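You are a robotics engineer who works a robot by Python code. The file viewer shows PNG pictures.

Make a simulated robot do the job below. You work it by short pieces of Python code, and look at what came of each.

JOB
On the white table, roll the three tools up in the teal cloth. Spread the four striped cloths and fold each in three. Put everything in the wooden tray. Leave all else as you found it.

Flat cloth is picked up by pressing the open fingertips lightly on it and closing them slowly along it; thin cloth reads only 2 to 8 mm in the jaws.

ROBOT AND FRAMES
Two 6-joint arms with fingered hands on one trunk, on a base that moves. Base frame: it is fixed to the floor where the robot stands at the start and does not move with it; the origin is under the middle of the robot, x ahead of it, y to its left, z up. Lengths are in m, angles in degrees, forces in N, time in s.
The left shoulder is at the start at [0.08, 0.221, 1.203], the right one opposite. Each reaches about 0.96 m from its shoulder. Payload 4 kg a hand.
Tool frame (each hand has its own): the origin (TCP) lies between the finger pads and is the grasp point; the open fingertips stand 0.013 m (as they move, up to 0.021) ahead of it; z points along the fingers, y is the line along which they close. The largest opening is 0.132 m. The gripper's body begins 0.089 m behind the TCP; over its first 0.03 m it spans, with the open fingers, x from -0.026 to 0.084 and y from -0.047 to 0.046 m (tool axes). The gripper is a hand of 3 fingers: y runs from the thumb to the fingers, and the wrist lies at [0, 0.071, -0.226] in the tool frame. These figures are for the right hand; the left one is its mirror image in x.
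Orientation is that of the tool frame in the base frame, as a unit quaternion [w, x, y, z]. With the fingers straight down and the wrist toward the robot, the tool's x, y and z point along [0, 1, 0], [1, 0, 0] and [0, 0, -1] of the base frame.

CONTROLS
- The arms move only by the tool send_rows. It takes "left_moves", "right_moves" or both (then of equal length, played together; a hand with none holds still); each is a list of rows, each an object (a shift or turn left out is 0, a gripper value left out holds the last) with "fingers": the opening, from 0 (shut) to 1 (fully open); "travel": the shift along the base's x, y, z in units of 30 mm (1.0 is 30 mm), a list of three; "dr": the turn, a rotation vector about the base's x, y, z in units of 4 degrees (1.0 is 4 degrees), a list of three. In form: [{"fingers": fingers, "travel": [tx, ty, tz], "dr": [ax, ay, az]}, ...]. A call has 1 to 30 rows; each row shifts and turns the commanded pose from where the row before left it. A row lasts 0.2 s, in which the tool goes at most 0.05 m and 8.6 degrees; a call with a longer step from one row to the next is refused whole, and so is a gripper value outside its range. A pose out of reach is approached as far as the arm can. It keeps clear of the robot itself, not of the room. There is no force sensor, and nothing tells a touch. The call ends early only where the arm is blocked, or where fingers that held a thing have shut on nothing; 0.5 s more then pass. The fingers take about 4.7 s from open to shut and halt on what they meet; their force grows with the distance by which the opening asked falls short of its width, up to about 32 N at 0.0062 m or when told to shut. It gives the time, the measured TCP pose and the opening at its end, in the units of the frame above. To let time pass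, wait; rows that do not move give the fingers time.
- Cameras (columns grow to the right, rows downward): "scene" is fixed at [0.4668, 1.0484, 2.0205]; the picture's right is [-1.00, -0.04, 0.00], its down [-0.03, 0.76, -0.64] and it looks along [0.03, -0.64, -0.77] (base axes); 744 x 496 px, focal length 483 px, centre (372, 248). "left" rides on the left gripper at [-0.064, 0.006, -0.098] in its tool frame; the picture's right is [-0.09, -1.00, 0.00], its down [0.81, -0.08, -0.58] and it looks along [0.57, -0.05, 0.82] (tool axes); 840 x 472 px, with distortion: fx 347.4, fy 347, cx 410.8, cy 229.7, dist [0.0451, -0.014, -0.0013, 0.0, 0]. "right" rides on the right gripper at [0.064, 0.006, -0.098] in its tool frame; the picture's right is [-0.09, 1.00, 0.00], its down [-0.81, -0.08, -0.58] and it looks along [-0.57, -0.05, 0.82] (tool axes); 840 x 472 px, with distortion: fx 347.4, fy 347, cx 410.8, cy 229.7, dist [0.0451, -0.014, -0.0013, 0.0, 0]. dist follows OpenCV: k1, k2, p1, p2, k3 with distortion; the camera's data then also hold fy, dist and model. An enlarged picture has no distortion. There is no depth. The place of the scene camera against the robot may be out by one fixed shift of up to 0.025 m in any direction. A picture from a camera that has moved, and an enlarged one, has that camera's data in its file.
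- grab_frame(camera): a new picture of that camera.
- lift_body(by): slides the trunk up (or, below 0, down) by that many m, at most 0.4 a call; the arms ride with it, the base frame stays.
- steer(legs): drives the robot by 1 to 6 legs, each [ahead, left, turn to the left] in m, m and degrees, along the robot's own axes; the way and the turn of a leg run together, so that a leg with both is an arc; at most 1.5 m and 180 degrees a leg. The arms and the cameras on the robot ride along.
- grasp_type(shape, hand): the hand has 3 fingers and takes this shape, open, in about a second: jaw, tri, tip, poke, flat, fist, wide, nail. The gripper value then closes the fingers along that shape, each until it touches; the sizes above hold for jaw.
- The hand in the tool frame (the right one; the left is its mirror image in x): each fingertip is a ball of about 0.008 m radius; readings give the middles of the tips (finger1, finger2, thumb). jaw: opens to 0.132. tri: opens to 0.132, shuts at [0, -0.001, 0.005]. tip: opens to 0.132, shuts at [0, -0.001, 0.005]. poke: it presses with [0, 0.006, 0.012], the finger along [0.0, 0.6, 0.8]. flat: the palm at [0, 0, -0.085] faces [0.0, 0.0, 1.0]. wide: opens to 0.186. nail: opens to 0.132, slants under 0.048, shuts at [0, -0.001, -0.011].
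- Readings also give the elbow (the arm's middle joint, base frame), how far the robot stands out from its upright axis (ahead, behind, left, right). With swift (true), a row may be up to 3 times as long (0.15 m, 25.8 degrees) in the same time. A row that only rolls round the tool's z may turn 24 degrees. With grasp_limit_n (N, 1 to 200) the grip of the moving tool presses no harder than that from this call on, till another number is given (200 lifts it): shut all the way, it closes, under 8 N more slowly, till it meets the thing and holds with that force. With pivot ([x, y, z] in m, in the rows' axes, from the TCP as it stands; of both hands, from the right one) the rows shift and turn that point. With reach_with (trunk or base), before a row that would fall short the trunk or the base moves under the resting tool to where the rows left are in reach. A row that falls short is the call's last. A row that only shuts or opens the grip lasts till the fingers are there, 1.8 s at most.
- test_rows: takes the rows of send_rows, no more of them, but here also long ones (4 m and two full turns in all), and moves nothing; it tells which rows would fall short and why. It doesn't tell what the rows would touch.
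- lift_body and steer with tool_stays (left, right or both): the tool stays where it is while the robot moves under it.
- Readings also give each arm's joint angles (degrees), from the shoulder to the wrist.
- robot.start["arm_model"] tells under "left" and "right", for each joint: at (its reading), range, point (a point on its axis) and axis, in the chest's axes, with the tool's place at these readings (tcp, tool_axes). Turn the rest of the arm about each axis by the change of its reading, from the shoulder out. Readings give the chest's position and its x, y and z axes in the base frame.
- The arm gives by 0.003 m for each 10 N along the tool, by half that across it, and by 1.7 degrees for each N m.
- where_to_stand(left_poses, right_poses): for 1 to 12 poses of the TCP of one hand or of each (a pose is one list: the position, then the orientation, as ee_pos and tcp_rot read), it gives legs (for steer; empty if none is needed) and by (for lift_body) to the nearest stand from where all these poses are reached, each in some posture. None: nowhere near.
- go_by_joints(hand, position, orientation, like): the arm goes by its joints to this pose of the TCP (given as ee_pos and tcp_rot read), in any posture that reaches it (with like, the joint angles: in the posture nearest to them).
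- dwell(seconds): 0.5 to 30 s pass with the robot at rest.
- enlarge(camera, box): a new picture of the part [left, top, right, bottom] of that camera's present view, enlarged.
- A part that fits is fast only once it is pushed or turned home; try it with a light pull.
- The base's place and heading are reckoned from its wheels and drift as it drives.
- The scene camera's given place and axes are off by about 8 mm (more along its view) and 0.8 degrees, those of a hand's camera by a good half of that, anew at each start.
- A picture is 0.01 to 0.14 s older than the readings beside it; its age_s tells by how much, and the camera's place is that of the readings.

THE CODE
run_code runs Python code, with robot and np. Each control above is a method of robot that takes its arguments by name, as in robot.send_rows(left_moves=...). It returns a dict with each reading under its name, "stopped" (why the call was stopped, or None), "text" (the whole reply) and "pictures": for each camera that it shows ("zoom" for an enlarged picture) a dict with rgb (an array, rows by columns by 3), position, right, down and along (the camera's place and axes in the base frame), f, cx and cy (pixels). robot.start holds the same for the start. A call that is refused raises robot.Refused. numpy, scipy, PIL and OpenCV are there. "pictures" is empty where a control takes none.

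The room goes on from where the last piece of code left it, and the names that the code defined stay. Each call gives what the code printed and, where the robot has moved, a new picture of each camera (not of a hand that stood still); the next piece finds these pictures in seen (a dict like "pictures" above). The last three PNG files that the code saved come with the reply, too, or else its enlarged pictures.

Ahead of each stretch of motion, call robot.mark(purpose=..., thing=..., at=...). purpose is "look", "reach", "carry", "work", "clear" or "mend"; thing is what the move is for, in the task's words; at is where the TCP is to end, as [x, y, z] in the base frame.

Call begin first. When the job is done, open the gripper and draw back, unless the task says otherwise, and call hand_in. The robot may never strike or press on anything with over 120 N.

Request:
begin()

```text
The code runs in /workdir/runs/start0.
time_s: 0.0
left_ee_pos: [0.5323, 0.6866, 0.8142]
left_tcp_rot: [-0.003, 0.685, 0.685, 0.248]
left_width: 0.132
left_shape: jaw
left_fingertips: [[-0.0124, 0.0736, 0.0047], [0.0122, 0.0743, 0.0044], [0.0001, -0.0748, 0.004]]
left_joint angles: [41.0, 37.0, 0.0, 77.0, -30.1, -114.7, -46.4]
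left_elbow: [0.273, 0.389, 0.927]
right_ee_pos: [0.2491, -0.2313, 1.2579]
right_tcp_rot: [0.0, 0.706, 0.708, 0.0]
right_width: 0.132
right_shape: jaw
right_fingertips: [[0.0117, 0.0739, 0.0048], [-0.0124, 0.0747, 0.0047], [-0.0003, -0.0748, 0.0046]]
right_joint angles: [2.7, 78.1, 0.0, 132.0, 1.9, 110.1, -1.5]
right_elbow: [0.454, -0.239, 1.163]
trunk travel left (down, up): [-0.456, 0.384]
robot x, y, heading: [-0.0039, 0.0001, -0.1]
stands out: [0.62, 0.29, 0.7, 0.3]
chest position: [0.0031, 0.0009, 1.2094]
chest axes: [[1.0, 0.0, -0.0026], [0.0, 1.0, -0.0007], [0.0026, 0.0007, 1.0]]
at 0 s; pictures: scene, right, left
```

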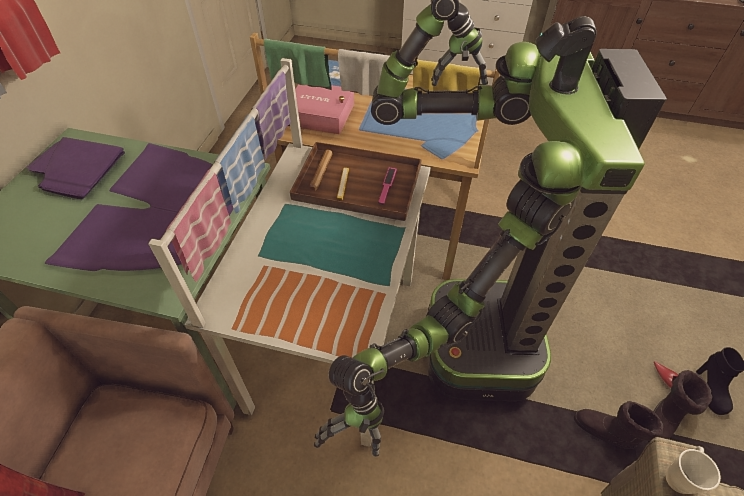

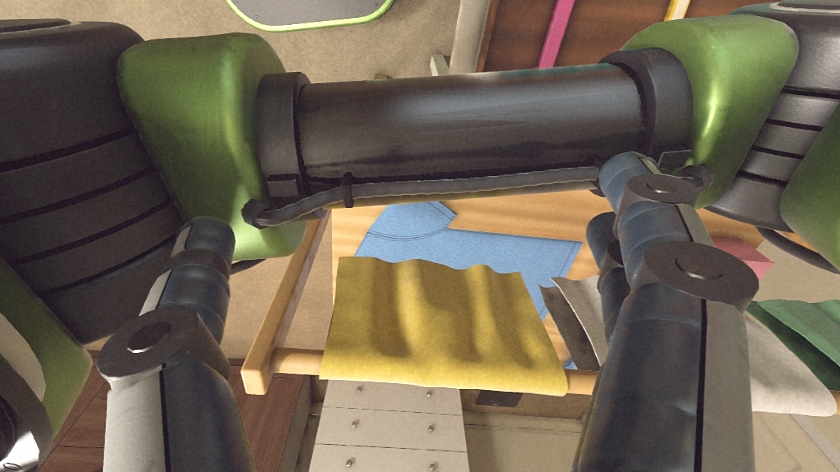

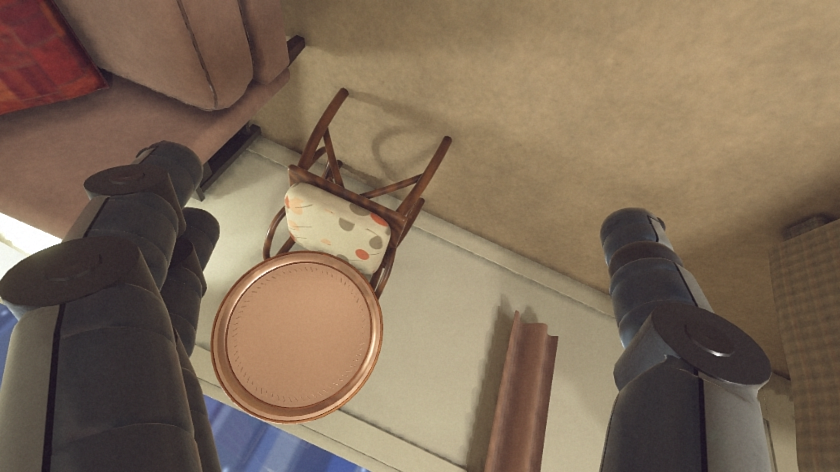

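```python
import json
print(robot.start.keys())
print(robot.start['text'])
print(robot.start['arm_model'])
for k,v in robot.start['pictures'].items():
    print(k,{a:b for a,b in v.items() if a!='rgb'})
r=robot.enlarge(camera='scene',box=[140,40,450,380])
print(r['text'])
r=robot.enlarge(camera='scene',box=[270,125,440,235])
r=robot.enlarge(camera='scene',box=[140,50,320,330])
```

```text
dict_keys(['stopped', 'text', 'time_s', 'left_ee_pos', 'left_tcp_rot', 'left_width', 'left_shape', 'left_fingertips', 'left_joint angles', 'left_elbow', 'right_ee_pos', 'right_tcp_rot', 'right_width', 'right_shape', 'right_fingertips', 'right_joint angles', 'right_elbow', 'trunk travel left (down, up)', 'robot x, y, heading', 'stands out', 'chest position', 'chest axes', 'pictures', 'arm_model'])
time_s: 0.0
left_ee_pos: [0.5323, 0.6866, 0.8142]
left_tcp_rot: [-0.003, 0.685, 0.685, 0.248]
left_width: 0.132
left_shape: jaw
left_fingertips: [[-0.0124, 0.0736, 0.0047], [0.0122, 0.0743, 0.0044], [0.0001, -0.0748, 0.004]]
left_joint angles: [41.0, 37.0, 0.0, 77.0, -30.1, -114.7, -46.4]
left_elbow: [0.273, 0.389, 0.927]
right_ee_pos: [0.2491, -0.2313, 1.2579]
right_tcp_rot: [0.0, 0.706, 0.708, 0.0]
right_width: 0.132
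right_shape: jaw
right_fingertips: [[0.0117, 0.0739, 0.0048], [-0.0124, 0.0747, 0.0047], [-0.0003, -0.0748, 0.0046]]
right_joint angles: [2.7, 78.1, 0.0, 132.0, 1.9, 110.1, -1.5]
right_elbow: [0.454, -0.239, 1.163]
trunk travel left (down, up): [-0.456, 0.384]
robot x, y, heading: [-0.0039, 0.0001, -0.1]
stands out: [0.62, 0.29, 0.7, 0.3]
chest position: [0.0031, 0.0009, 1.2094]
chest axes: [[1.0, 0.0, -0.0026], [0.0, 1.0, -0.0007], [0.0026, 0.0007, 1.0]]
{'left': {'at': [40.99, 37.01, 0.0, 77.04, -30.14, -114.75, -46.43], 'range': [[-107.0, 107.0], [-66.0, 124.0], [0.0, 0.0], [2.0, 147.0], [-164.0, 164.0], [-115.0, 115.0], [-172.0, 172.0]], 'point': [[0.0767, 0.2199, 0.098], [0.0769, 0.22, -0.0056], [0.1283, 0.2645, -0.0952], [0.2709, 0.3881, -0.2815], [0.358, 0.4638, -0.2713], [0.5181, 0.6031, -0.176], [0.494, 0.6243, -0.2382]], 'axis': [[-0.0026, -0.0007, 1.0], [0.6559, -0.7548, 0.0011], [0.0, 0.0, 0.0], [0.6559, -0.7548, 0.0011], [-0.6882, -0.5987, -0.4098], [0.7229, -0.5182, -0.4571], [0.3438, -0.3041, 0.8884]], 'slides': [False, False, False, False, False, False, False], 'tcp': [0.5281, 0.6854, -0.3974], 'tool_axes': [[-0.0641, 0.9363, 0.3453], [0.9387, -0.0609, 0.3394], [0.3388, 0.3458, -0.875]]}, 'right': {'at': [2.74, 78.07, 0.0, 131.97, 1.91, 110.1, -1.5], 'range': [[-107.0, 107.0], [-66.0, 124.0], [0.0, 0.0], [2.0, 147.0], [-164.0, 164.0], [-115.0, 115.0], [-172.0, 172.0]], 'point': [[0.0767, -0.2217, 0.0977], [0.0769, -0.2217, -0.0059], [0.1869, -0.2269, -0.0288], [0.4513, -0.2396, -0.0453], [0.4292, -0.2386, 0.0684], [0.3124, -0.2332, 0.2694], [0.2676, -0.2332, 0.2156]], 'axis': [[0.0026, 0.0007, -1.0], [-0.0479, -0.9989, -0.0008], [0.0, 0.0, 0.0], [-0.0479, -0.9989, -0.0008], [-0.5022, 0.0234, 0.8644], [-0.019, -0.9997, 0.016], [-0.6392, -0.0001, -0.769]],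 'slides': [False, False, False, False, False, False, False], 'tcp': [0.2427, -0.2331, 0.0435], 'tool_axes': [[-0.0011, 1.0, 0.0008], [1.0, 0.0011, 0.0046], [0.0046, 0.0008, -1.0]]}}
scene {'position': array([0.4668, 1.0484, 2.0205]), 'right': array([-0.999, -0.044,  0.   ]), 'down': array([-0.0336,  0.7644, -0.6439]), 'along': array([ 0.0283, -0.6433, -0.7651]), 'f': 483.4, 'cx': 372.0, 'cy': 248.0, 'age_s': 0.125}
right {'position': array([ 0.2557, -0.1667,  1.3556]), 'right': array([ 0.9958, -0.0916, -0.0021]), 'down': array([-0.0737, -0.8142,  0.576 ]), 'along': array([-0.0545, -0.5734, -0.8175]), 'f': 347.4, 'cx': 410.8, 'cy': 229.7, 'fy': 347.0, 'dist': array([ 0.0451, -0.014 , -0.0013,  0.    ,  0.    ]), 'model': 'radial', 'age_s': 0.099}
left {'position': array([0.5091, 0.5916, 0.8813]), 'right': array([-0.9312, -0.0267, -0.3636]), 'down': array([-0.3131,  0.5695,  0.76  ]), 'along': array([ 0.1867,  0.8216, -0.5387]), 'f': 347.4, 'cx': 410.8, 'cy': 229.7, 'fy': 347.0, 'dist': array([ 0.0451, -0.014 , -0.0013,  0.    ,  0.    ]), 'model': 'radial', 'age_s': 0.103}
1.46 times; it has an f, cx and cy of its own
at 0 s; pictures: 002_zoom.png, 003_zoom.png, 004_zoom.png
```

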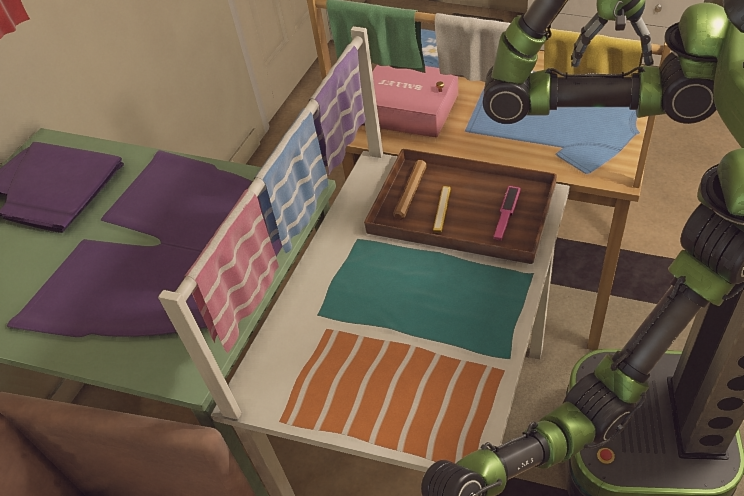

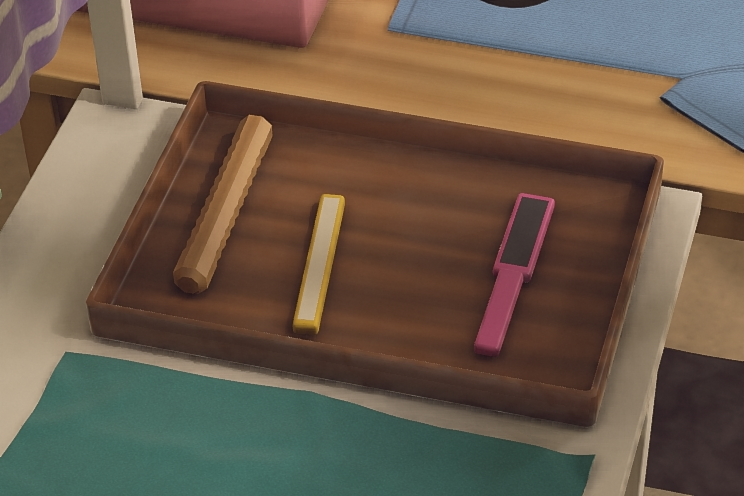

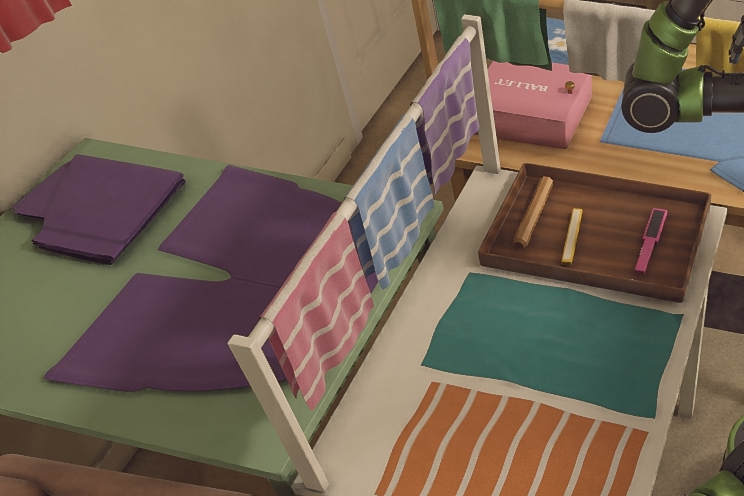

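```python
Z={}
Z['a']=robot.enlarge(camera='scene',box=[180,240,400,387])['pictures']['zoom']
Z['b']=robot.enlarge(camera='scene',box=[240,180,430,307])['pictures']['zoom']
Z['c']=robot.enlarge(camera='right',box=[400,0,760,200])['pictures']['zoom']
for k,v in Z.items():
    print(k,{a:b for a,b in v.items() if a!='rgb'},v['rgb'].shape)
```

```text
a {'position': array([0.4668, 1.0484, 2.0205]), 'right': array([-0.999, -0.044,  0.   ]), 'down': array([-0.0336,  0.7644, -0.6439]), 'along': array([ 0.0283, -0.6433, -0.7651]), 'f': 1631.0, 'cx': 648.7, 'cy': 27.0, 'age_s': 0.125} (496, 744, 3)
b {'position': array([0.4668, 1.0484, 2.0205]), 'right': array([-0.999, -0.044,  0.   ]), 'down': array([-0.0336,  0.7644, -0.6439]), 'along': array([ 0.0283, -0.6433, -0.7651]), 'f': 1887.8, 'cx': 516.5, 'cy': 265.6, 'age_s': 0.125} (496, 744, 3)
c {'position': array([ 0.2557, -0.1667,  1.3556]), 'right': array([ 0.9958, -0.0916, -0.0021]), 'down': array([-0.0737, -0.8142,  0.576 ]), 'along': array([-0.0545, -0.5734, -0.8175]), 'f': 834.8, 'cx': 25.8, 'cy': 542.4, 'age_s': 0.099} (475, 840, 3)
at 0 s; pictures: 005_zoom.png, 006_zoom.png, 007_zoom.png
```

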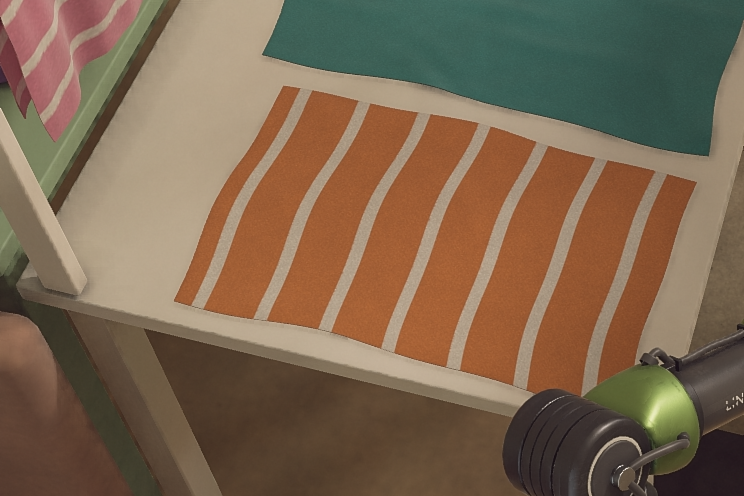

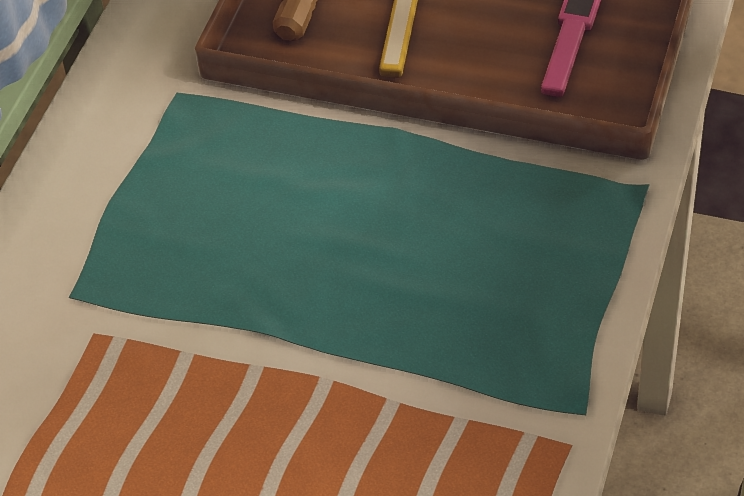

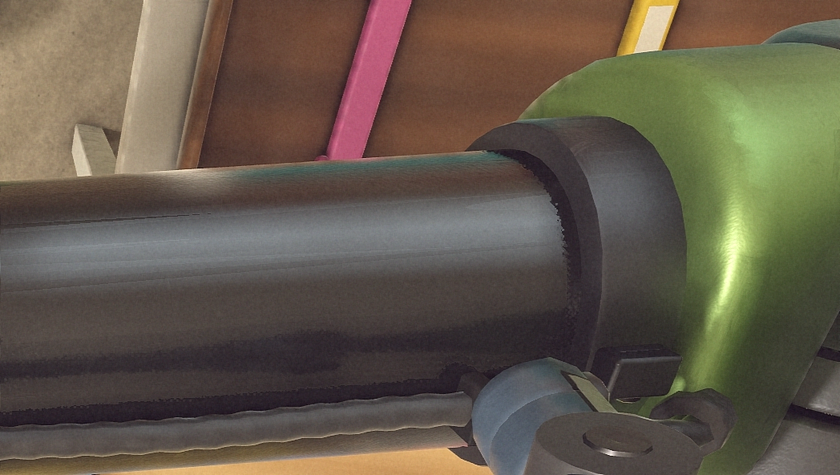

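```python
import cv2
from PIL import Image, ImageDraw
from scipy.spatial.transform import Rotation as Rot
np.set_printoptions(precision=4,suppress=True,linewidth=160)
def camR(c):
    R=np.stack([c['right'],c['down'],c['along']],1).astype(float)
    u,s,vt=np.linalg.svd(R); return u@vt
def KD(c):
    K=np.array([[c['f'],0,c['cx']],[0,c.get('fy',c['f']),c['cy']],[0,0,1.]])
    D=np.array(c['dist'],float) if c.get('dist') is not None else np.zeros(5)
    return K,D
def ray(c,u,v):
    K,D=KD(c)
    p=cv2.undistortPoints(np.array([[[u,v]]],float),K,D)[0,0]
    d=camR(c)@np.array([p[0],p[1],1.]); return np.array(c['position'],float),d/np.linalg.norm(d)
def bp(c,u,v,z):
    o,d=ray(c,u,v); return o+d*(z-o[2])/d[2]
def proj(c,P):
    K,D=KD(c); P=np.atleast_2d(np.array(P,float))
    Q=(P-c['position'])@camR(c)
    x=Q[:,0]/Q[:,2]; y=Q[:,1]/Q[:,2]; r2=x*x+y*y
    k=1+D[0]*r2+D[1]*r2*r2+D[4]*r2**3
    xd=x*k+2*D[2]*x*y+D[3]*(r2+2*x*x); yd=y*k+D[2]*(r2+2*y*y)+2*D[3]*x*y
    o=np.stack([K[0,0]*xd+K[0,2],K[1,1]*yd+K[1,2]],1)
    bad=(Q[:,2]<=0.005)|((r2>3.2)&(D[0]!=0)); o[bad]=-1e4
    return o
def tri(*obs):
    A=np.zeros((3,3));b=np.zeros(3);L=[]
    for c,u,v in obs:
        o,d=ray(c,u,v);M=np.eye(3)-np.outer(d,d);A+=M;b+=M@o;L.append((o,M))
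    p=np.linalg.solve(A,b);return p,[round(float(np.linalg.norm(M@(p-o))),4) for o,M in L]
S0=robot.start['pictures']['scene'];R0=robot.start['pictures']['right']
Z['t']=robot.enlarge(camera='scene',box=[270,125,440,235])['pictures']['zoom']
print('pink shoulder',tri((Z['t'],531,280),(Z['c'],317,158)))
print('leg foot',bp(Z['b'],655,413,0),bp(Z['c'],76,125,0),bp(Z['c'],103,126,0))
for z in (0.7,0.74,0.78,0.82):
    print(z,'corner FR',bp(Z['t'],702,193,z),'BR',bp(Z['t'],82,89,z),'BL',bp(Z['a'],18,286,z),'front',bp(Z['a'],695,350,z),'edge in right',bp(Z['c'],117,170,z),bp(Z['c'],145,2,z))
print('back leg', bp(S0,249,414,0))
```

```text
pink shoulder (array([ 0.443 , -0.2953,  0.7724]), [0.0116, 0.0116])
leg foot [ 0.3488 -0.4057  0.    ] [ 0.3075 -0.3774  0.    ] [ 0.3469 -0.3823  0.    ]
0.7 corner FR [ 0.2926 -0.5094  0.7   ] BR [ 0.9048 -0.6402  0.7   ] BL [1.0899 0.2797 0.7   ] front [0.4569 0.3189 0.7   ] edge in right [ 0.3089 -0.301   0.7   ] [ 0.3303 -0.1994  0.7   ]
0.74 corner FR [ 0.2979 -0.4622  0.74  ] BR [ 0.8915 -0.5891  0.74  ] BL [1.0711 0.303  0.74  ] front [0.4572 0.341  0.74  ] edge in right [ 0.3056 -0.2928  0.74  ] [ 0.3257 -0.1974  0.74  ]
0.78 corner FR [ 0.3031 -0.415   0.78  ] BR [ 0.8782 -0.5379  0.78  ] BL [1.0522 0.3263 0.78  ] front [0.4575 0.3631 0.78  ] edge in right [ 0.3024 -0.2846  0.78  ] [ 0.3212 -0.1954  0.78  ]
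0.82 corner FR [ 0.3084 -0.3678  0.82  ] BR [ 0.865  -0.4868  0.82  ] BL [1.0333 0.3496 0.82  ] front [0.4578 0.3852 0.82  ] edge in right [ 0.2991 -0.2765  0.82  ] [ 0.3166 -0.1934  0.82  ]
back leg [1.0219 0.2912 0.    ]
at 0 s; pictures: 008_zoom.png
```

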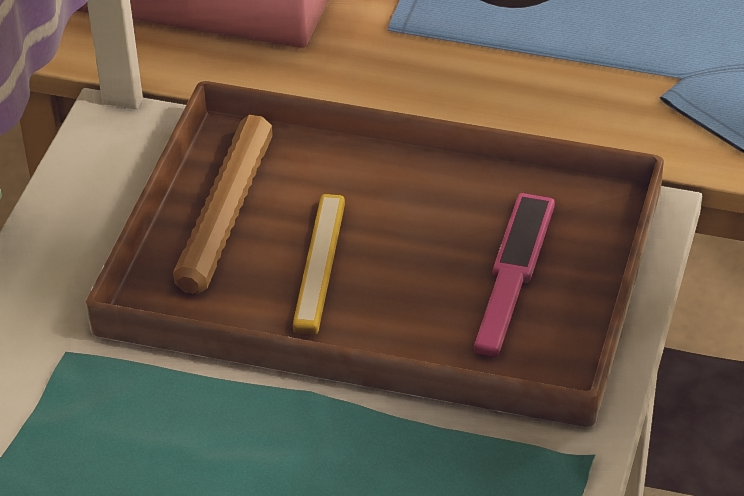

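```python
TH=np.radians(-11.5)
U=np.array([np.cos(TH),np.sin(TH),0]);V=np.array([-np.sin(TH),np.cos(TH),0]);W=np.array([0,0,1.])
def B(u,v,z): return u*U+v*V+z*W
def T(p): p=np.array(p); return np.array([p@U,p@V,p[2]])
def topview(c,z,ur=(0.3,1.1),vr=(-0.5,0.6),res=0.001,fn=None,grid=0.05,pts=None):
    # picture: up = +u, left = +v
    us=np.arange(ur[1],ur[0],-res);vs=np.arange(vr[1],vr[0],-res)
    uu,vv=np.meshgrid(us,vs,indexing='ij')
    P=uu[...,None]*U+vv[...,None]*V+z*W
    q=proj(c,P.reshape(-1,3)).reshape(uu.shape+(2,)).astype(np.float32)
    im=cv2.remap(np.ascontiguousarray(c['rgb']),q[...,0],q[...,1],cv2.INTER_CUBIC)
    if grid:
        ov=im.copy()
        for u in np.arange(np.ceil(ur[0]/grid)*grid,ur[1],grid):
            y=int(round((ur[1]-u)/res));cv2.line(ov,(0,y),(im.shape[1],y),(255,255,255),1)
        for v in np.arange(np.ceil(vr[0]/grid)*grid,vr[1],grid):
            x=int(round((vr[1]-v)/res));cv2.line(ov,(x,0),(x,im.shape[0]),(255,255,255),1)
        im=cv2.addWeighted(im,0.75,ov,0.25,0)
        for u in np.arange(np.ceil(ur[0]/grid)*grid,ur[1],grid):
            y=int(round((ur[1]-u)/res));cv2.putText(im,'%.2f'%u,(2,y-2),0,0.4,(255,255,0),1)
        for v in np.arange(np.ceil(vr[0]/grid)*grid,vr[1],grid):
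            x=int(round((vr[1]-v)/res));cv2.putText(im,'%.2f'%v,(x-15,12),0,0.4,(255,255,0),1)
    if pts is not None:
        for p in pts: cv2.circle(im,(int((vr[1]-p[1])/res),int((ur[1]-p[0])/res)),3,(255,0,0),-1)
    if fn: Image.fromarray(im).save(fn)
    return im
Z['all']=robot.enlarge(camera='scene',box=[140,120,470,380])['pictures']['zoom']
topview(Z['all'],0.76,fn='top.png');
```

```text
at 0 s; pictures: top.png
```

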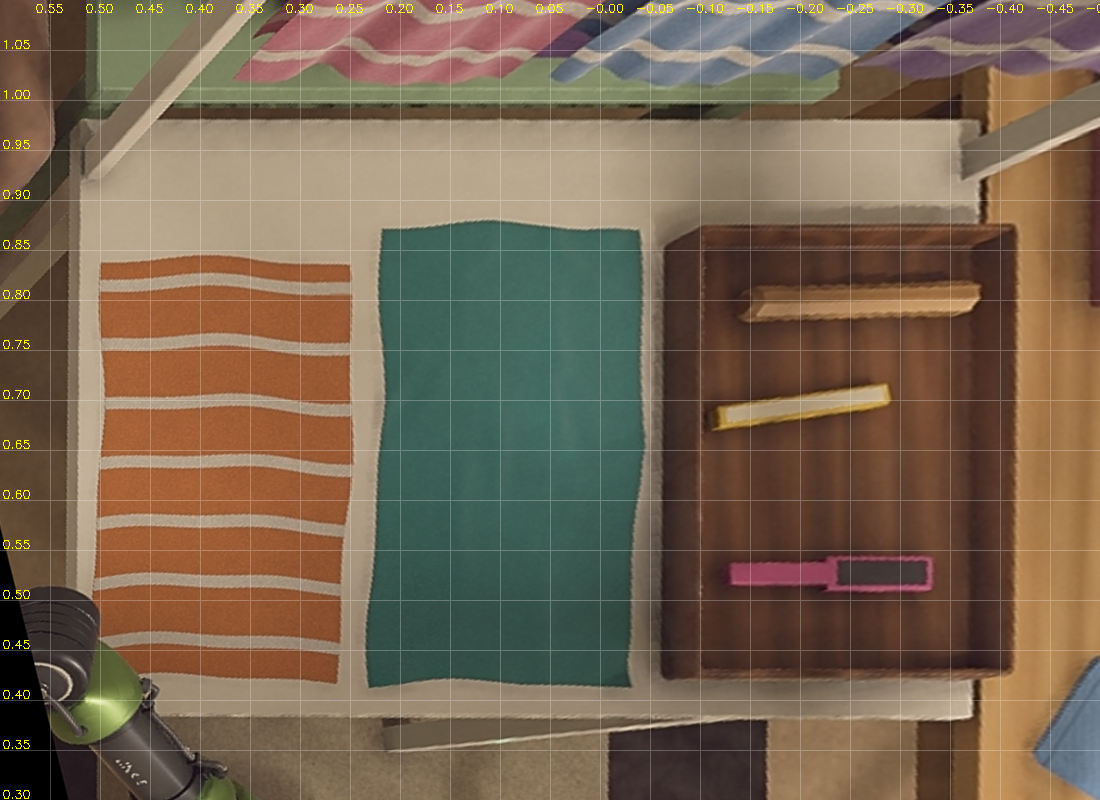

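```python
AM=robot.start['arm_model']
def fk(side,q,full=False):
    m=AM[side];R=np.eye(3);t=np.zeros(3);pts=[];axs=[]
    for i in range(7):
        a=np.array(m['axis'][i],float);p=np.array(m['point'][i],float)
        pts.append(R@p+t)
        if np.linalg.norm(a)<0.5: axs.append(np.zeros(3));continue
        a/=np.linalg.norm(a);axs.append(R@a)
        Ri=Rot.from_rotvec(a*np.radians(q[i]-m['at'][i])).as_matrix()
        t=R@(p-Ri@p)+t;R=R@Ri
    A=np.array(m['tool_axes'],float).T;u,s,vt=np.linalg.svd(A);A=u@vt
    P=R@np.array(m['tcp'])+t
    return (P,R@A,np.array(pts),np.array(axs)) if full else (P,R@A)
def ik(side,P,R,q0,it=60):
    q=np.array(q0,float);rg=np.array(AM[side]['range'])
    for k in range(it):
        p,r,pts,axs=fk(side,q,True)
        e=np.r_[P-p,0.3*Rot.from_matrix(R@r.T).as_rotvec()]
        if np.linalg.norm(e)<1e-4:break
        J=np.r_[np.cross(axs,p-pts).T,0.3*axs.T]
        dq=np.degrees(J.T@np.linalg.solve(J@J.T+1e-4*np.eye(6),e))
        m=np.abs(dq).max()
        if m>20:dq*=20/m
        q=np.clip(q+dq,rg[:,0],rg[:,1])
    return q,np.linalg.norm(e)
def Q2R(q): return Rot.from_quat([q[1],q[2],q[3],q[0]]).as_matrix()
def R2Q(R): q=Rot.from_matrix(R).as_quat();return [float(q[3]),float(q[0]),float(q[1]),float(q[2])]
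for s in ('left','right'):
    p,r,pts,axs=fk(s,robot.start[s+'_joint angles'],True);print(p+robot.start['chest position'],robot.start[s+'_ee_pos']);print(r,Q2R(robot.start[s+'_tcp_rot']))
    p,r,pts,axs=fk(s,[0,0,0,0,0,0,0],True);print('zero',p,r,pts,axs,sep='\n')
def bpu(c,px,py,u):
    o,d=ray(c,px,py);return T(o+d*(u-o@U)/(d@U))
Z['p']=robot.enlarge(camera='scene',box=[140,160,260,300])['pictures']['zoom']
Z['q']=robot.enlarge(camera='scene',box=[205,50,315,225])['pictures']['zoom']
print(bpu(S0,157,244,0.945),bpu(S0,287,62,0.945))
```

```text
[0.5313 0.6864 0.8117] [0.5323, 0.6866, 0.8142]
[[-0.0642  0.9385  0.3391]
 [ 0.9364 -0.0609  0.3456]
 [ 0.345   0.3398 -0.8749]] [[-0.0615  0.94    0.3357]
 [ 0.937  -0.0615  0.3439]
 [ 0.3439  0.3357 -0.877 ]]
zero
[ 0.1701  0.2208 -0.9406]
[[-0.0001  0.7643  0.6448]
 [ 1.     -0.0004  0.0006]
 [ 0.0008  0.6448 -0.7643]]
[[ 0.0767  0.2199  0.098 ]
 [ 0.0769  0.22   -0.0056]
 [ 0.0773  0.2201 -0.1181]
 [ 0.1159  0.2203 -0.3804]
 [ 0.0782  0.2204 -0.49  ]
 [ 0.0788  0.2205 -0.7226]
 [ 0.0789  0.2206 -0.7926]]
[[-0.0026 -0.0007  1.    ]
 [-0.     -1.     -0.0008]
 [ 0.      0.      0.    ]
 [-0.     -1.     -0.0008]
 [-0.0027 -0.0008  1.    ]
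 [-0.     -1.     -0.0008]
 [-0.0027 -0.0008  1.    ]]
[ 0.2457 -0.2321  1.2529] [0.2491, -0.2313, 1.2579]
[[-0.0016  1.      0.0056]
 [ 1.      0.0016  0.0008]
 [ 0.0008  0.0057 -1.    ]] [[-0.0028  1.      0.    ]
 [ 1.      0.0028  0.    ]
 [ 0.      0.     -1.    ]]
zero
[ 0.1701 -0.2211 -0.9409]
[[ 0.0002  0.7644  0.6448]
 [ 1.     -0.0006  0.0004]
 [ 0.0007  0.6448 -0.7644]]
[[ 0.0767 -0.2217  0.0977]
 [ 0.0769 -0.2217 -0.0059]
 [ 0.0773 -0.2216 -0.1184]
 [ 0.1159 -0.2214 -0.3808]
 [ 0.0781 -0.2213 -0.4903]
 [ 0.0787 -0.2212 -0.7228]
 [ 0.0788 -0.2211 -0.7928]]
[[ 0.0026  0.0007 -1.    ]
 [-0.0001 -1.     -0.0007]
 [ 0.      0.      0.    ]
 [-0.0001 -1.     -0.0007]
 [ 0.0025  0.0007 -1.    ]
 [-0.0002 -1.     -0.0007]
 [ 0.0026  0.0007 -1.    ]]
[0.945  0.5018 1.122 ] [ 0.945  -0.3987  1.1148]
at 0 s; pictures: 010_zoom.png, 011_zoom.png
```

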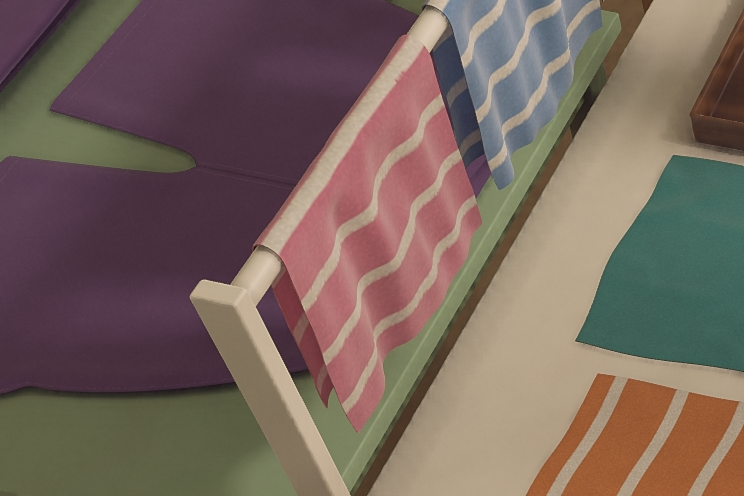

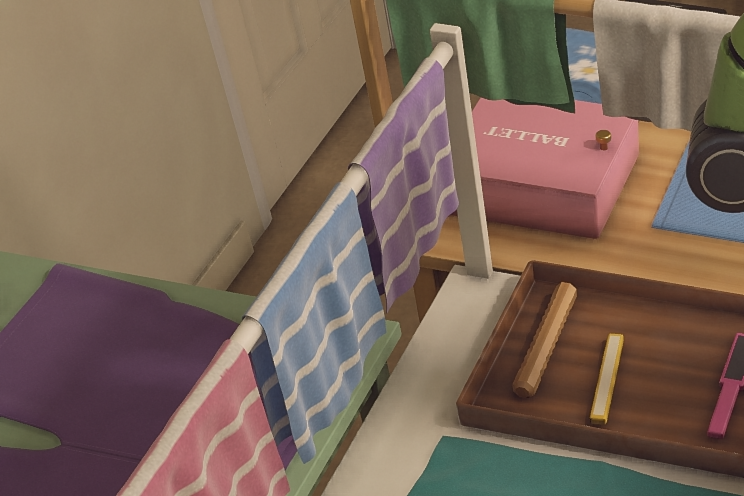

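```python
RT=np.stack([U,V,W],1)  # table->base
def Rx(a): return Rot.from_euler('x',a,degrees=True).as_matrix()
def Ry(a): return Rot.from_euler('y',a,degrees=True).as_matrix()
def Rz(a): return Rot.from_euler('z',a,degrees=True).as_matrix()
RSTD=np.array([[0,1,0],[1,0,0],[0,0,-1.]])
def ori(yaw=0,pitch=0,roll=0):
    # table axes. yaw about vertical from the standard pose, then pitch (+ = fingers point away from robot), roll (+ = fingers point to +v)
    return Rx(roll)@Ry(-pitch)@Rz(yaw)@RSTD
def ikb(side,P,R,base,q0):
    bu,bv,bh,cz=base;Rb=Rz(bh)
    return ik(side,Rb.T@(np.array(P)-[bu,bv,cz]),Rb.T@R,q0)
rng=np.random.default_rng(0)
def allsol(side,P,R,base,n=25):
    rg=np.array(AM[side]['range']);out=[]
    for k in range(n):
        q0=rng.uniform(rg[:,0],rg[:,1])*np.array([.4,.5,0,1,1,1,1]);q0[3]=rng.uniform(40,120)
        q,e=ikb(side,P,R,base,q0)
        if e<5e-4 and not any(np.abs(q-o).max()<3 for o in out): out.append(q)
    return [np.round(o).astype(int).tolist() for o in out]
for base in [(0.10,0.095,0,1.40),(0.17,0.095,0,1.45)]:
    print('BASE',base)
    for nm,s,P,R in [('pink','right',(0.525,-0.22,0.78),ori(0,0)),('pink15','right',(0.525,-0.22,0.78),ori(0,15)),('yellow','right',(0.69,-0.19,0.78),ori(8,0)),('yellow10','right',(0.69,-0.19,0.78),ori(8,10)),('roller','right',(0.79,-0.24,0.785),ori(0,25)),
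        ('place','right',(0.56,0.095,0.78),ori(0,0)),
        ('near flip','right',(0.43,0.005,0.775),ori(180,0)),('over flip','right',(0.68,0.005,0.79),ori(180,-55)),('far flip','right',(0.82,0.005,0.775),ori(180,0)),('back flip','right',(0.56,0.005,0.79),ori(180,45)),
        ('roll0','right',(0.56,0.095,0.79),ori(180,30)),('roll1','right',(0.60,0.095,0.80),ori(180,-75)),
        ('near side','right',(0.43,-0.02,0.775),ori(-90,0)),('far side','right',(0.82,-0.02,0.775),ori(-90,20)),
        ('end in','right',(0.62,-0.02,0.775),ori(90,0,45)),('end in tray R','right',(0.75,-0.33,0.80),ori(90,0,45)),('end in tray L','left',(0.75,-0.11,0.80),ori(-90,0,-45)),
        ('rail','right',(0.945,-0.03,1.11),ori(0,60)),('rail flip','right',(0.945,-0.03,1.11),ori(180,30))]:
        print(nm,allsol(s,P,R,base,14))
```

```text
BASE (0.1, 0.095, 0, 1.4)
pink []
pink15 []
yellow []
yellow10 [[6, 28, 0, 58, -9, -114, -15]]
roller [[11, 39, 0, 39, -3, -93, -11]]
place []
near flip [[-36, -24, 0, 114, 154, 59, 43], [-36, -24, 0, 114, -26, -59, -137]]
over flip []
far flip [[-13, 39, 0, 35, -14, -36, -158]]
back flip [[-37, -21, 0, 95, -103, -38, -70], [-37, -21, 0, 95, 77, 38, 110]]
roll0 [[-47, -11, 0, 96, 113, 48, 78], [-47, -11, 0, 96, -67, -48, -102]]
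roll1 []
near side [[-8, -19, 0, 111, 40, -86, 97], [-8, -19, 0, 111, -140, 86, -83]]
far side [[-4, 35, 0, 41, 45, -62, 69], [-4, 35, 0, 41, -135, 62, -111]]
end in [[0, 10, 0, 79, 5, -89, -91]]
end in tray R []
end in tray L []
rail [[-9, 46, 0, 72, -3, -98, 8]]
rail flip [[-9, 42, 0, 75, -12, -49, -169]]
BASE (0.17, 0.095, 0, 1.45)
pink []
pink15 [[18, -12, 0, 99, -8, -111, -19]]
yellow []
yellow10 [[6, 16, 0, 67, -9, -112, -15]]
roller [[13, 25, 0, 53, -3, -94, -12]]
place []
near flip [[-50, -30, 0, 110, -36, -57, -116], [-50, -30, 0, 110, 144, 57, 64]]
over flip []
far flip [[-15, 26, 0, 50, -16, -37, -156]]
back flip [[-52, -25, 0, 88, -104, -54, -60], [-52, -25, 0, 88, 76, 54, 120]]
roll0 [[-58, -15, 0, 91, 105, 55, 94], [-58, -15, 0, 91, -75, -56, -86]]
roll1 []
near side [[-11, -28, 0, 109, -139, 75, -88], [-11, -28, 0, 109, 41, -75, 92]]
far side [[-4, 22, 0, 53, 45, -61, 69], [-4, 22, 0, 53, -135, 61, -111]]
end in [[0, 0, 0, 82, 5, -82, -91]]
end in tray R []
end in tray L []
rail [[-10, 32, 0, 88, -4, -100, 9]]
rail flip [[-10, 29, 0, 90, -13, -50, -168]]
at 0 s; pictures: none, as the robot has not moved
```

```python
for nm,px,z in [('base left-front',(440,385),0.05),('base left',(490,399),0.03),('base left-back',(548,385),0.05),('base front top',(431,330),0.25),('base right-front top',(440,285),0.25),('column front',(508,345),0.25)]:
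    print(nm,bp(S0,*px,z))
print('legs',T(bp(Z['b'],655,413,0)),T(bp(S0,249,414,0)),T(bp(S0,367,446,0)),'wood leg',T(bp(S0,448,279,0)))
for cz in (1.46,1.49,1.52):
    base=(0.17,0.095,0,cz);print(cz)
    for nm,s,P,R in [('hover','right',(0.58,-0.13,0.96),ori(0,30)),('pink','right',(0.525,-0.22,0.775),ori(0,0)),('pink up','right',(0.525,-0.22,0.86),ori(0,12)),('yellow','right',(0.69,-0.19,0.775),ori(8,0)),('roller','right',(0.79,-0.24,0.785),ori(0,20)),('place','right',(0.55,0.095,0.775),ori(0,0)),('near','right',(0.43,0.0,0.775),ori(0,0)),('over','right',(0.6,0.0,0.82),ori(0,0)),('Lnear','left',(0.43,0.19,0.775),ori(180,0))]:
        print(' ',nm,allsol(s,P,R,base,10))
```

```text
base left-front [0.2136 0.1483 0.05  ]
base left [0.0011 0.193  0.03  ]
base left-back [-0.2505  0.1279  0.05  ]
base front top [ 0.2657 -0.0025  0.25  ]
base right-front top [ 0.2172 -0.2363  0.25  ]
column front [-0.0469  0.054   0.25  ]
legs [ 0.4227 -0.328   0.    ] [0.9434 0.4891 0.    ] [0.4254 0.4956 0.    ] wood leg [ 0.2273 -0.421   0.    ]
1.46
  hover []
  pink []
  pink up []
  yellow [[6, 26, 0, 48, -10, -112, -15]]
  roller [[12, 31, 0, 43, -4, -93, -12]]
  place []
  near []
  over []
  Lnear [[-48, -31, 0, 108, 144, 54, 64], [-48, -31, 0, 108, -36, -54, -116]]
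1.49
  hover []
  pink []
  pink up []
  yellow [[6, 30, 0, 35, -9, -104, -13]]
  roller [[12, 36, 0, 27, -4, -84, -11]]
  place [[-31, 12, 0, 63, 20, -110, 32]]
  near [[-27, -12, 0, 90, 18, -114, 29], [-27, -12, 0, 90, -162, 114, -151]]
  over []
  Lnear [[-48, -29, 0, 102, -38, -51, -113], [-48, -29, 0, 102, 142, 51, 67]]
1.52
  hover [[1, -15, 0, 119, 0, -115, -1]]
  pink [[15, 1, 0, 71, -10, -111, -15]]
  pink up []
  yellow []
  roller []
  place [[-31, 14, 0, 54, 20, -104, 29]]
  near [[-27, -11, 0, 83, 18, -109, 27], [-27, -11, 0, 83, -162, 109, -153]]
  over []
  Lnear [[-49, -27, 0, 95, -41, -47, -109], [-48, -27, 0, 95, 139, 47, 71]]
at 0 s; pictures: none, as the robot has not moved
```

```python
def chk(side,wps,base,q0,verbose=True):
    q=np.array(q0,float);out=[];prev=None
    for P,R in wps:
        P=np.array(P,float)
        if prev is not None:
            rv=Rot.from_matrix(R@prev[1].T).as_rotvec();n=int(max(np.linalg.norm(P-prev[0])/0.03,np.degrees(np.linalg.norm(rv))/8))+1
            worst=0
            for k in range(1,n+1):
                q,e=ikb(side,prev[0]+(P-prev[0])*k/n,Rot.from_rotvec(rv*k/n).as_matrix()@prev[1],base,q);worst=max(worst,e)
        else: q,worst=ikb(side,P,R,base,q)
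        prev=(P,R);p,r,pts,ax=fk(side,q,True)
        w=lambda x:np.round(Rz(base[2])@x+[base[0],base[1],base[3]],2)
        out.append((q.copy(),worst))
        if verbose: print('  ',np.round(P,3),np.round(q).astype(int),'err %.3f'%worst,'elb',w(pts[3]),'wr',w(pts[5]))
    return out
base=(0.17,0.03,0,1.30)
wps=[((0.55,0.4,0.98),ori(0,45)),((0.55,0.15,0.98),ori(-90,10)),((0.58,-0.12,0.93),ori(-180,0)),((0.525,-0.22,0.775),ori(180)),((0.525,-0.22,0.87),ori(180)),((0.55,0.095,0.85),ori(180)),((0.55,0.095,0.775),ori(180)),((0.69,-0.19,0.86),ori(188)),((0.69,-0.19,0.775),ori(188)),((0.79,-0.23,0.785),ori(180,15)),((0.43,0.185,0.775),ori(180)),((0.63,0.185,0.8),ori(190,-40)),((0.56,0.095,0.79),ori(180,30)),((0.58,0.095,0.80),ori(180,-75)),((0.81,-0.22,0.80),ori(180,25))]
chk('left',wps,base,[20,10,0,90,0,-90,0]);
print()
chk('right',[((0.40,-0.1,0.9),ori(180)),((0.43,0.005,0.775),ori(180)),((0.63,0.005,0.8),ori(180,-40)),((0.56,0.095,0.79),ori(180,30)),((0.56,0.095,0.80),ori(180,-75))],base,[-36,-24,0,114,-26,-59,-137]);
# emulate with test_rows
def emu(side,wps,base,rd):
    Rb=Rz(base[2]);ch=np.array(rd['chest position']);Rc=np.array(rd['chest axes']).T
    p=np.array(rd[side+'_ee_pos']);R=Q2R(rd[side+'_tcp_rot']);rows=[]
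    for P,Rt in wps:
        P2=ch+Rc@Rb.T@(np.array(P)-[base[0],base[1],base[3]]);R2=Rc@Rb.T@Rt
        rows.append({'travel':list((P2-p)/0.03),'dr':list(np.degrees(Rot.from_matrix(R2@R.T).as_rotvec())/4)});p,R=P2,R2
    return robot.test_rows(**{side+'_moves':rows})['text']
print(emu('left',wps[:10],base,robot.start))
```

```text
[0.55 0.4  0.98] [  39    0    0  147    6 -115  -33] err 0.188 elb [0.28 0.27 0.92] wr [0.45 0.41 1.19]
   [0.55 0.15 0.98] [ -36   13    0  138  -78 -115 -119] err 0.231 elb [0.35 0.18 0.94] wr [0.5  0.06 1.22]
   [ 0.58 -0.12  0.93] [ -55   21    0  110  -32 -103 -141] err 0.162 elb [0.35 0.11 0.96] wr [ 0.51 -0.12  1.16]
   [ 0.525 -0.22   0.775] [ -66   21    0   82  -36  -86 -117] err 0.000 elb [0.32 0.09 0.96] wr [ 0.45 -0.22  1.  ]
   [ 0.525 -0.22   0.87 ] [ -66   25    0   93  -36  -97 -125] err 0.000 elb [0.33 0.07 0.97] wr [ 0.45 -0.22  1.1 ]
   [0.55  0.095 0.85 ] [ -34  -10    0  133  -21  -89 -152] err 0.000 elb [0.23 0.27 0.92] wr [0.48 0.1  1.08]
   [0.55  0.095 0.775] [ -34  -14    0  124  -22  -76 -147] err 0.000 elb [0.2  0.28 0.92] wr [0.48 0.1  1.  ]
   [ 0.69 -0.19  0.86] [ -50   35    0   73  -33  -86 -126] err 0.000 elb [0.41 0.06 1.01] wr [ 0.62 -0.2   1.09]
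   [ 0.69  -0.19   0.775] [ -50   34    0   62  -34  -75 -119] err 0.000 elb [0.4  0.07 1.  ] wr [ 0.62 -0.2   1.  ]
   [ 0.79  -0.23   0.785] [ -49   47    0   35  -51  -53 -109] err 0.000 elb [0.44 0.02 1.07] wr [ 0.66 -0.23  0.98]
   [0.43  0.185 0.775] [ -30  -40    0  139  -21  -65 -147] err 0.000 elb [0.06 0.36 0.98] wr [0.36 0.19 1.  ]
   [0.63  0.185 0.8  ] [  -9   17    0   92   -7 -110 -165] err 0.000 elb [0.39 0.23 0.95] wr [0.72 0.17 1.02]
   [0.56  0.095 0.79 ] [ -48  -27    0  124  -59  -55 -115] err 0.000 elb [0.16 0.35 0.94] wr [0.39 0.09 0.95]
   [0.58  0.095 0.8  ] [ -16   29    0   57   11 -115 -161] err 0.033 elb [0.45 0.19 0.99] wr [0.78 0.09 0.93]
   [ 0.81 -0.22  0.8 ] [ -49   43    0   42  -62  -51 -104] err 0.010 elb [0.43 0.04 1.05] wr [ 0.65 -0.22  0.97]

   [ 0.4 -0.1  0.9] [ -48  -36    0  147  -29  -94 -142] err 0.107 elb [ 0.12 -0.33  0.97] wr [ 0.34 -0.09  1.06]
   [0.43  0.005 0.775] [ -60  -23    0  130  -34  -86 -124] err 0.065 elb [ 0.19 -0.29  0.93] wr [0.36 0.01 1.  ]
   [0.63  0.005 0.8  ] [ -23   22    0   84    0 -106 -157] err 0.000 elb [ 0.41 -0.13  0.96] wr [0.72 0.   1.02]
   [0.56  0.095 0.79 ] [ -64  -10    0  111  -64  -71 -111] err 0.000 elb [ 0.24 -0.21  0.92] wr [0.39 0.1  0.95]
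   [0.56  0.095 0.8  ] [ -29   37    0   44   18 -112 -149] err 0.000 elb [ 0.47 -0.07  1.02] wr [0.76 0.1  0.93]
left hand would fall short: row 1, 2, 3 (row 1: joint 5 at its end (1 is at the shoulder); short by 0.356 m and 32.0 degrees; another posture of the arm reaches the last pose; with reach_with the robot looks for a place from which the rows are in reach)
left fingertips at the last pose, as now bent (base frame): [[0.551, -0.248, 0.669], [0.551, -0.272, 0.669], [0.694, -0.26, 0.708]]
at 0 s; pictures: scene
```

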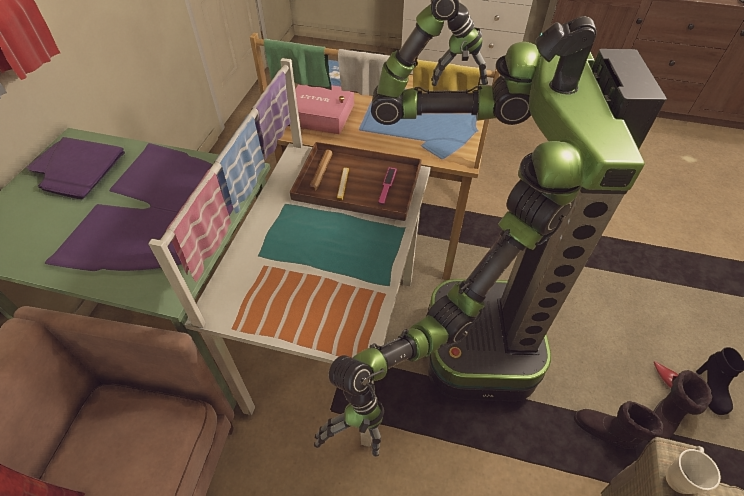

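```python
robot.mark(purpose='reach',thing='the tools in the wooden tray',at=list(B(0.716,0.707,0.914)))
r=robot.lift_body(by=0.10)
r=robot.steer(legs=[[0.185,0.002,-11.4]])
print(r['text']);RD=r
```

```text
time_s: 4.5
left_ee_pos: [0.8395, 0.5496, 0.9155]
left_tcp_rot: [0.02, 0.749, 0.614, 0.247]
left_width: 0.132
left_shape: jaw
left_fingertips: [[-0.0124, 0.0736, 0.0047], [0.0122, 0.0743, 0.0044], [0.0001, -0.0748, 0.004]]
left_joint angles: [41.0, 37.0, 0.0, 76.9, -30.1, -114.7, -46.4]
left_elbow: [0.527, 0.31, 1.027]
right_ee_pos: [0.3813, -0.296, 1.3575]
right_tcp_rot: [-0.001, 0.773, 0.634, -0.001]
right_width: 0.132
right_shape: jaw
right_fingertips: [[0.0117, 0.0739, 0.0048], [-0.0124, 0.0747, 0.0047], [-0.0003, -0.0748, 0.0046]]
right_joint angles: [2.7, 78.0, 0.0, 132.1, 1.9, 110.1, -1.4]
right_elbow: [0.581, -0.34, 1.263]
trunk travel left (down, up): [-0.556, 0.284]
robot x, y, heading: [0.1822, -0.0178, -11.5]
stands out: [0.62, 0.29, 0.7, 0.3]
chest position: [0.1859, -0.02, 1.3101]
chest axes: [[0.9805, -0.1966, -0.0027], [0.1966, 0.9805, 0.0014], [0.0024, -0.0019, 1.0]]
at 5 s; pictures: scene, right, left
```

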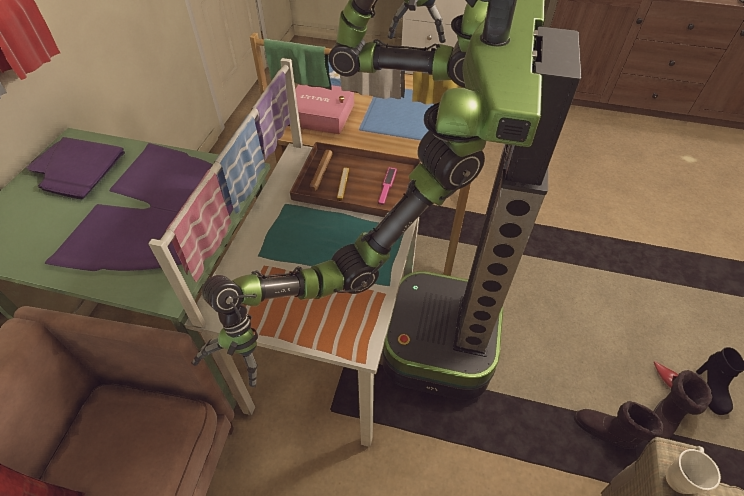

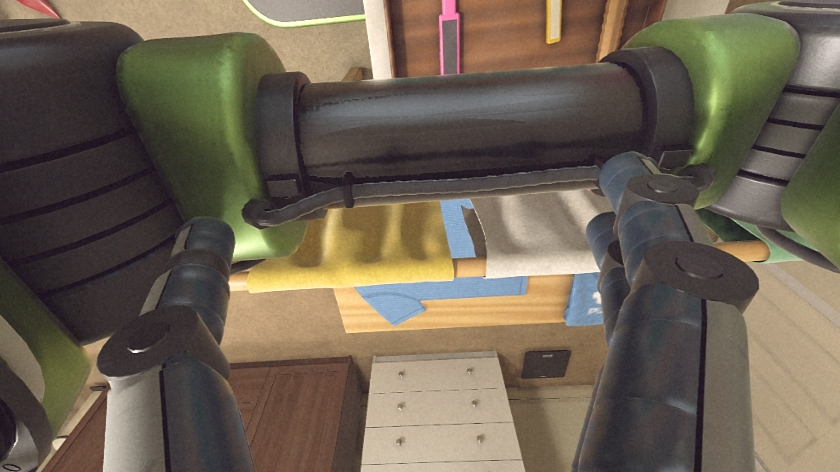

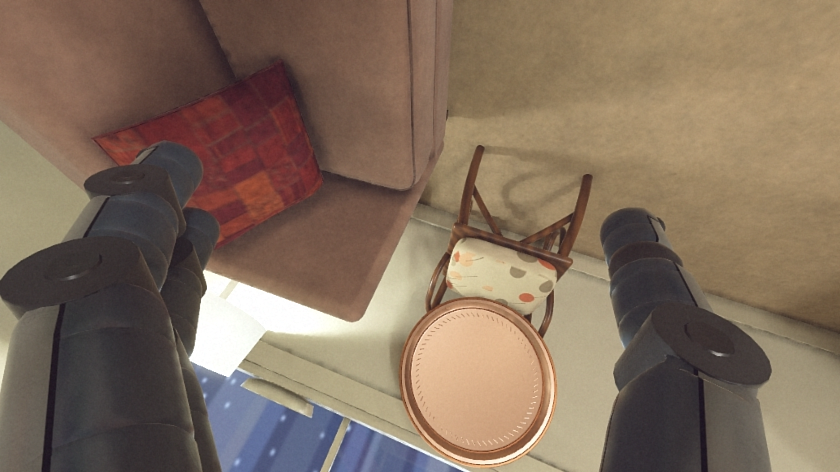

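```python
from scipy.interpolate import PchipInterpolator
from scipy.spatial.transform import Slerp
def cur(side):
    return T(RD[side+'_ee_pos']),RT.T@Q2R(RD[side+'_tcp_rot'])
def curbase():
    c=T(RD['chest position']);a=np.array(RD['chest axes'])[0];return (c[0],c[1],np.degrees(np.arctan2(a@V,a@U)),c[2])
def qnow(side): return RD[side+'_joint angles']
CMD={s:[*cur(s),1.0] for s in ('left','right')}
def sync(*sides):
    for s in sides or ('left','right'): CMD[s][0],CMD[s][1]=cur(s)
def ang(R1,R2): return np.degrees(np.linalg.norm(Rot.from_matrix(R2@R1.T).as_rotvec()))
def plan(paths,step=0.04,astep=7.5,ease=True,nmin=1,fstep=0.045):
    # paths: side -> list of (P,R,width or None); all lists of equal length
    K={}
    for s,w in paths.items():
        k=[(CMD[s][0],CMD[s][1],CMD[s][2])]
        for x in w:
            k.append((k[-1][0] if x[0] is None else np.array(x[0],float),k[-1][1] if x[1] is None else x[1],k[-1][2] if len(x)<3 or x[2] is None else x[2]/0.132))
        K[s]=k
    n=len(next(iter(K.values())))
    st=step if np.ndim(step) else [step]*(n-1)
    L=[max(max(np.linalg.norm(k[i+1][0]-k[i][0])/st[i],ang(k[i][1],k[i+1][1])/astep,abs(k[i+1][2]-k[i][2])/fstep,1e-3) for k in K.values()) for i in range(n-1)]
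    c=np.r_[0,np.cumsum(L)];N=max(int(np.ceil(c[-1]))+(1 if ease and c[-1]>2 else 0),nmin)
    while True:
        w=np.ones(N)
        if ease and N>=4: w[0]=w[-1]=0.5
        ts=np.minimum(np.cumsum(w)/w.sum()*c[-1],c[-1]);out={};ok=True
        for s,k in K.items():
            Ps=PchipInterpolator(c,np.array([x[0] for x in k]))(ts);Rs=Slerp(c,Rot.from_matrix(np.array([x[1] for x in k])))(ts).as_matrix();fs=np.interp(ts,c,[x[2] for x in k])
            out[s]=list(zip(Ps,Rs,fs));pp,pr=k[0][:2]
            for P,R,f in out[s]:
                if np.linalg.norm(P-pp)>0.049 or ang(pr,R)>8.5: ok=False
                pp,pr=P,R
        if ok: return out
        N+=1
def torows(s,seq,start=None):
    pp,pr=(start or CMD[s])[:2];rows=[]
    for P,R,f in seq:
        rows.append({'fingers':float(np.clip(f,0,1)),'travel':[float(x) for x in RT@(P-pp)/0.03],'dr':[float(x) for x in np.degrees(RT@Rot.from_matrix(R@pr.T).as_rotvec())/4]});pp,pr=P,R
    return rows
def model(seqs,base=None,show=True):
    base=base or curbase();res={}
    for s,seq in seqs.items():
        q=np.array(qnow(s));rg=np.array(AM[s]['range']);we=0;mg=999;dq=0;mj=0
        for P,R,f in seq:
            q2,e=ikb(s,P,R,base,q);dq=max(dq,np.abs(q2-q).max());q=q2;we=max(we,e)
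            m=np.minimum(q-rg[:,0],rg[:,1]-q);m[2]=999
            if m.min()<mg: mg=m.min();mj=int(m.argmin())+1
        res[s]=(we,mg)
        if show: print(s,len(seq),'rows; model err %.4f margin %.0f (j%d) max dq %.0f end'%(we,mg,mj,dq),np.round(q).astype(int))
    return res
def test(seqs):
    model(seqs)
    kw={s+'_moves':torows(s,q[::2]+q[-1:] if len(q)>30 else q) for s,q in seqs.items()}
    t=robot.test_rows(**kw)['text'];print('\n'.join(l for l in t.split('\n') if 'fingertips at' not in l and 'pictures' not in l));return t
def status(sides=('left','right')):
    for s in sides:
        p,R=cur(s);print(s,'at',p,'d(mm)',np.round((p-CMD[s][0])*1000,1),'dang %.1f'%ang(R,CMD[s][1]),'w',RD[s+'_width'],'q',np.round(qnow(s)).astype(int),'tips',RD[s+'_fingertips'])
def run(seqs,quiet=False,**kw):
    global RD
    N=len(next(iter(seqs.values())))
    nch=int(np.ceil(N/30));sz=int(np.ceil(N/nch))
    for i in range(0,N,sz):
        r=robot.send_rows(**{s+'_moves':torows(s,q[i:i+sz]) for s,q in seqs.items()},**kw);RD=r
        for s,q in seqs.items(): CMD[s]=list(q[i:i+sz][-1])
        if r['stopped']:
            print('STOPPED',r['stopped']);status(seqs.keys());sync(*seqs.keys());raise RuntimeError('stopped')
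    if not quiet: print('t',RD['time_s'],'chest z',RD['chest position'][2]);status(seqs.keys())
    return r
def mark(p,t,P): robot.mark(purpose=p,thing=t,at=[float(x) for x in B(*P)])
def jwps(side,qa,qb,n,base=None):
    base=base or curbase();Rb=Rz(base[2]);out=[]
    for k in range(1,n+1):
        p,R=fk(side,np.array(qa)+(np.array(qb)-np.array(qa))*k/n);out.append((Rb@p+[base[0],base[1],base[3]],Rb@R))
    return out
def pic(cam): return robot.grab_frame(camera=cam)['pictures'][cam]
print(curbase())
Pg,Rg=(0.60,0.17,0.92),ori(-175)
qg,e=ikb('left',Pg,Rg,curbase(),[-20,0,0,130,-15,-95,-150]);print(qg,e)
w=jwps('left',qnow('left'),qg,5)
for P,R in w: print(P,R[:,2])
w=[(P,R,None) for P,R in w[:-1]]+[(Pg,Rg,0.05)]
w=[(P,R,0.132-(0.132-0.05)*(i+1)/5) for i,(P,R,_) in enumerate(w)]
sq=plan({'left':w});test(sq)
```

```text
(np.float64(0.18615536127735616), np.float64(0.017464004915740367), np.float64(0.16197640454550646), np.float64(1.3101))
[ -15.6515   -4.2992    0.      139.777   -13.0405  -97.2671 -165.6538] 3.2153051442930585e-05
[0.7718 0.5525 0.8972] [ 0.4389  0.0385 -0.8977]
[0.7718 0.4061 0.8912] [ 0.3426 -0.2082 -0.9161]
[0.7276 0.2892 0.8919] [ 0.1482 -0.2902 -0.9454]
[0.663  0.212  0.9005] [-0.003  -0.1941 -0.981 ]
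[0.6  0.17 0.92] [ 0.0001 -0.     -1.    ]
left 25 rows; model err 0.0000 margin 0 (j6) max dq 5 end [ -16   -4    0  140  -13  -97 -166]
every row is in reach
at 5 s; pictures: scene
```

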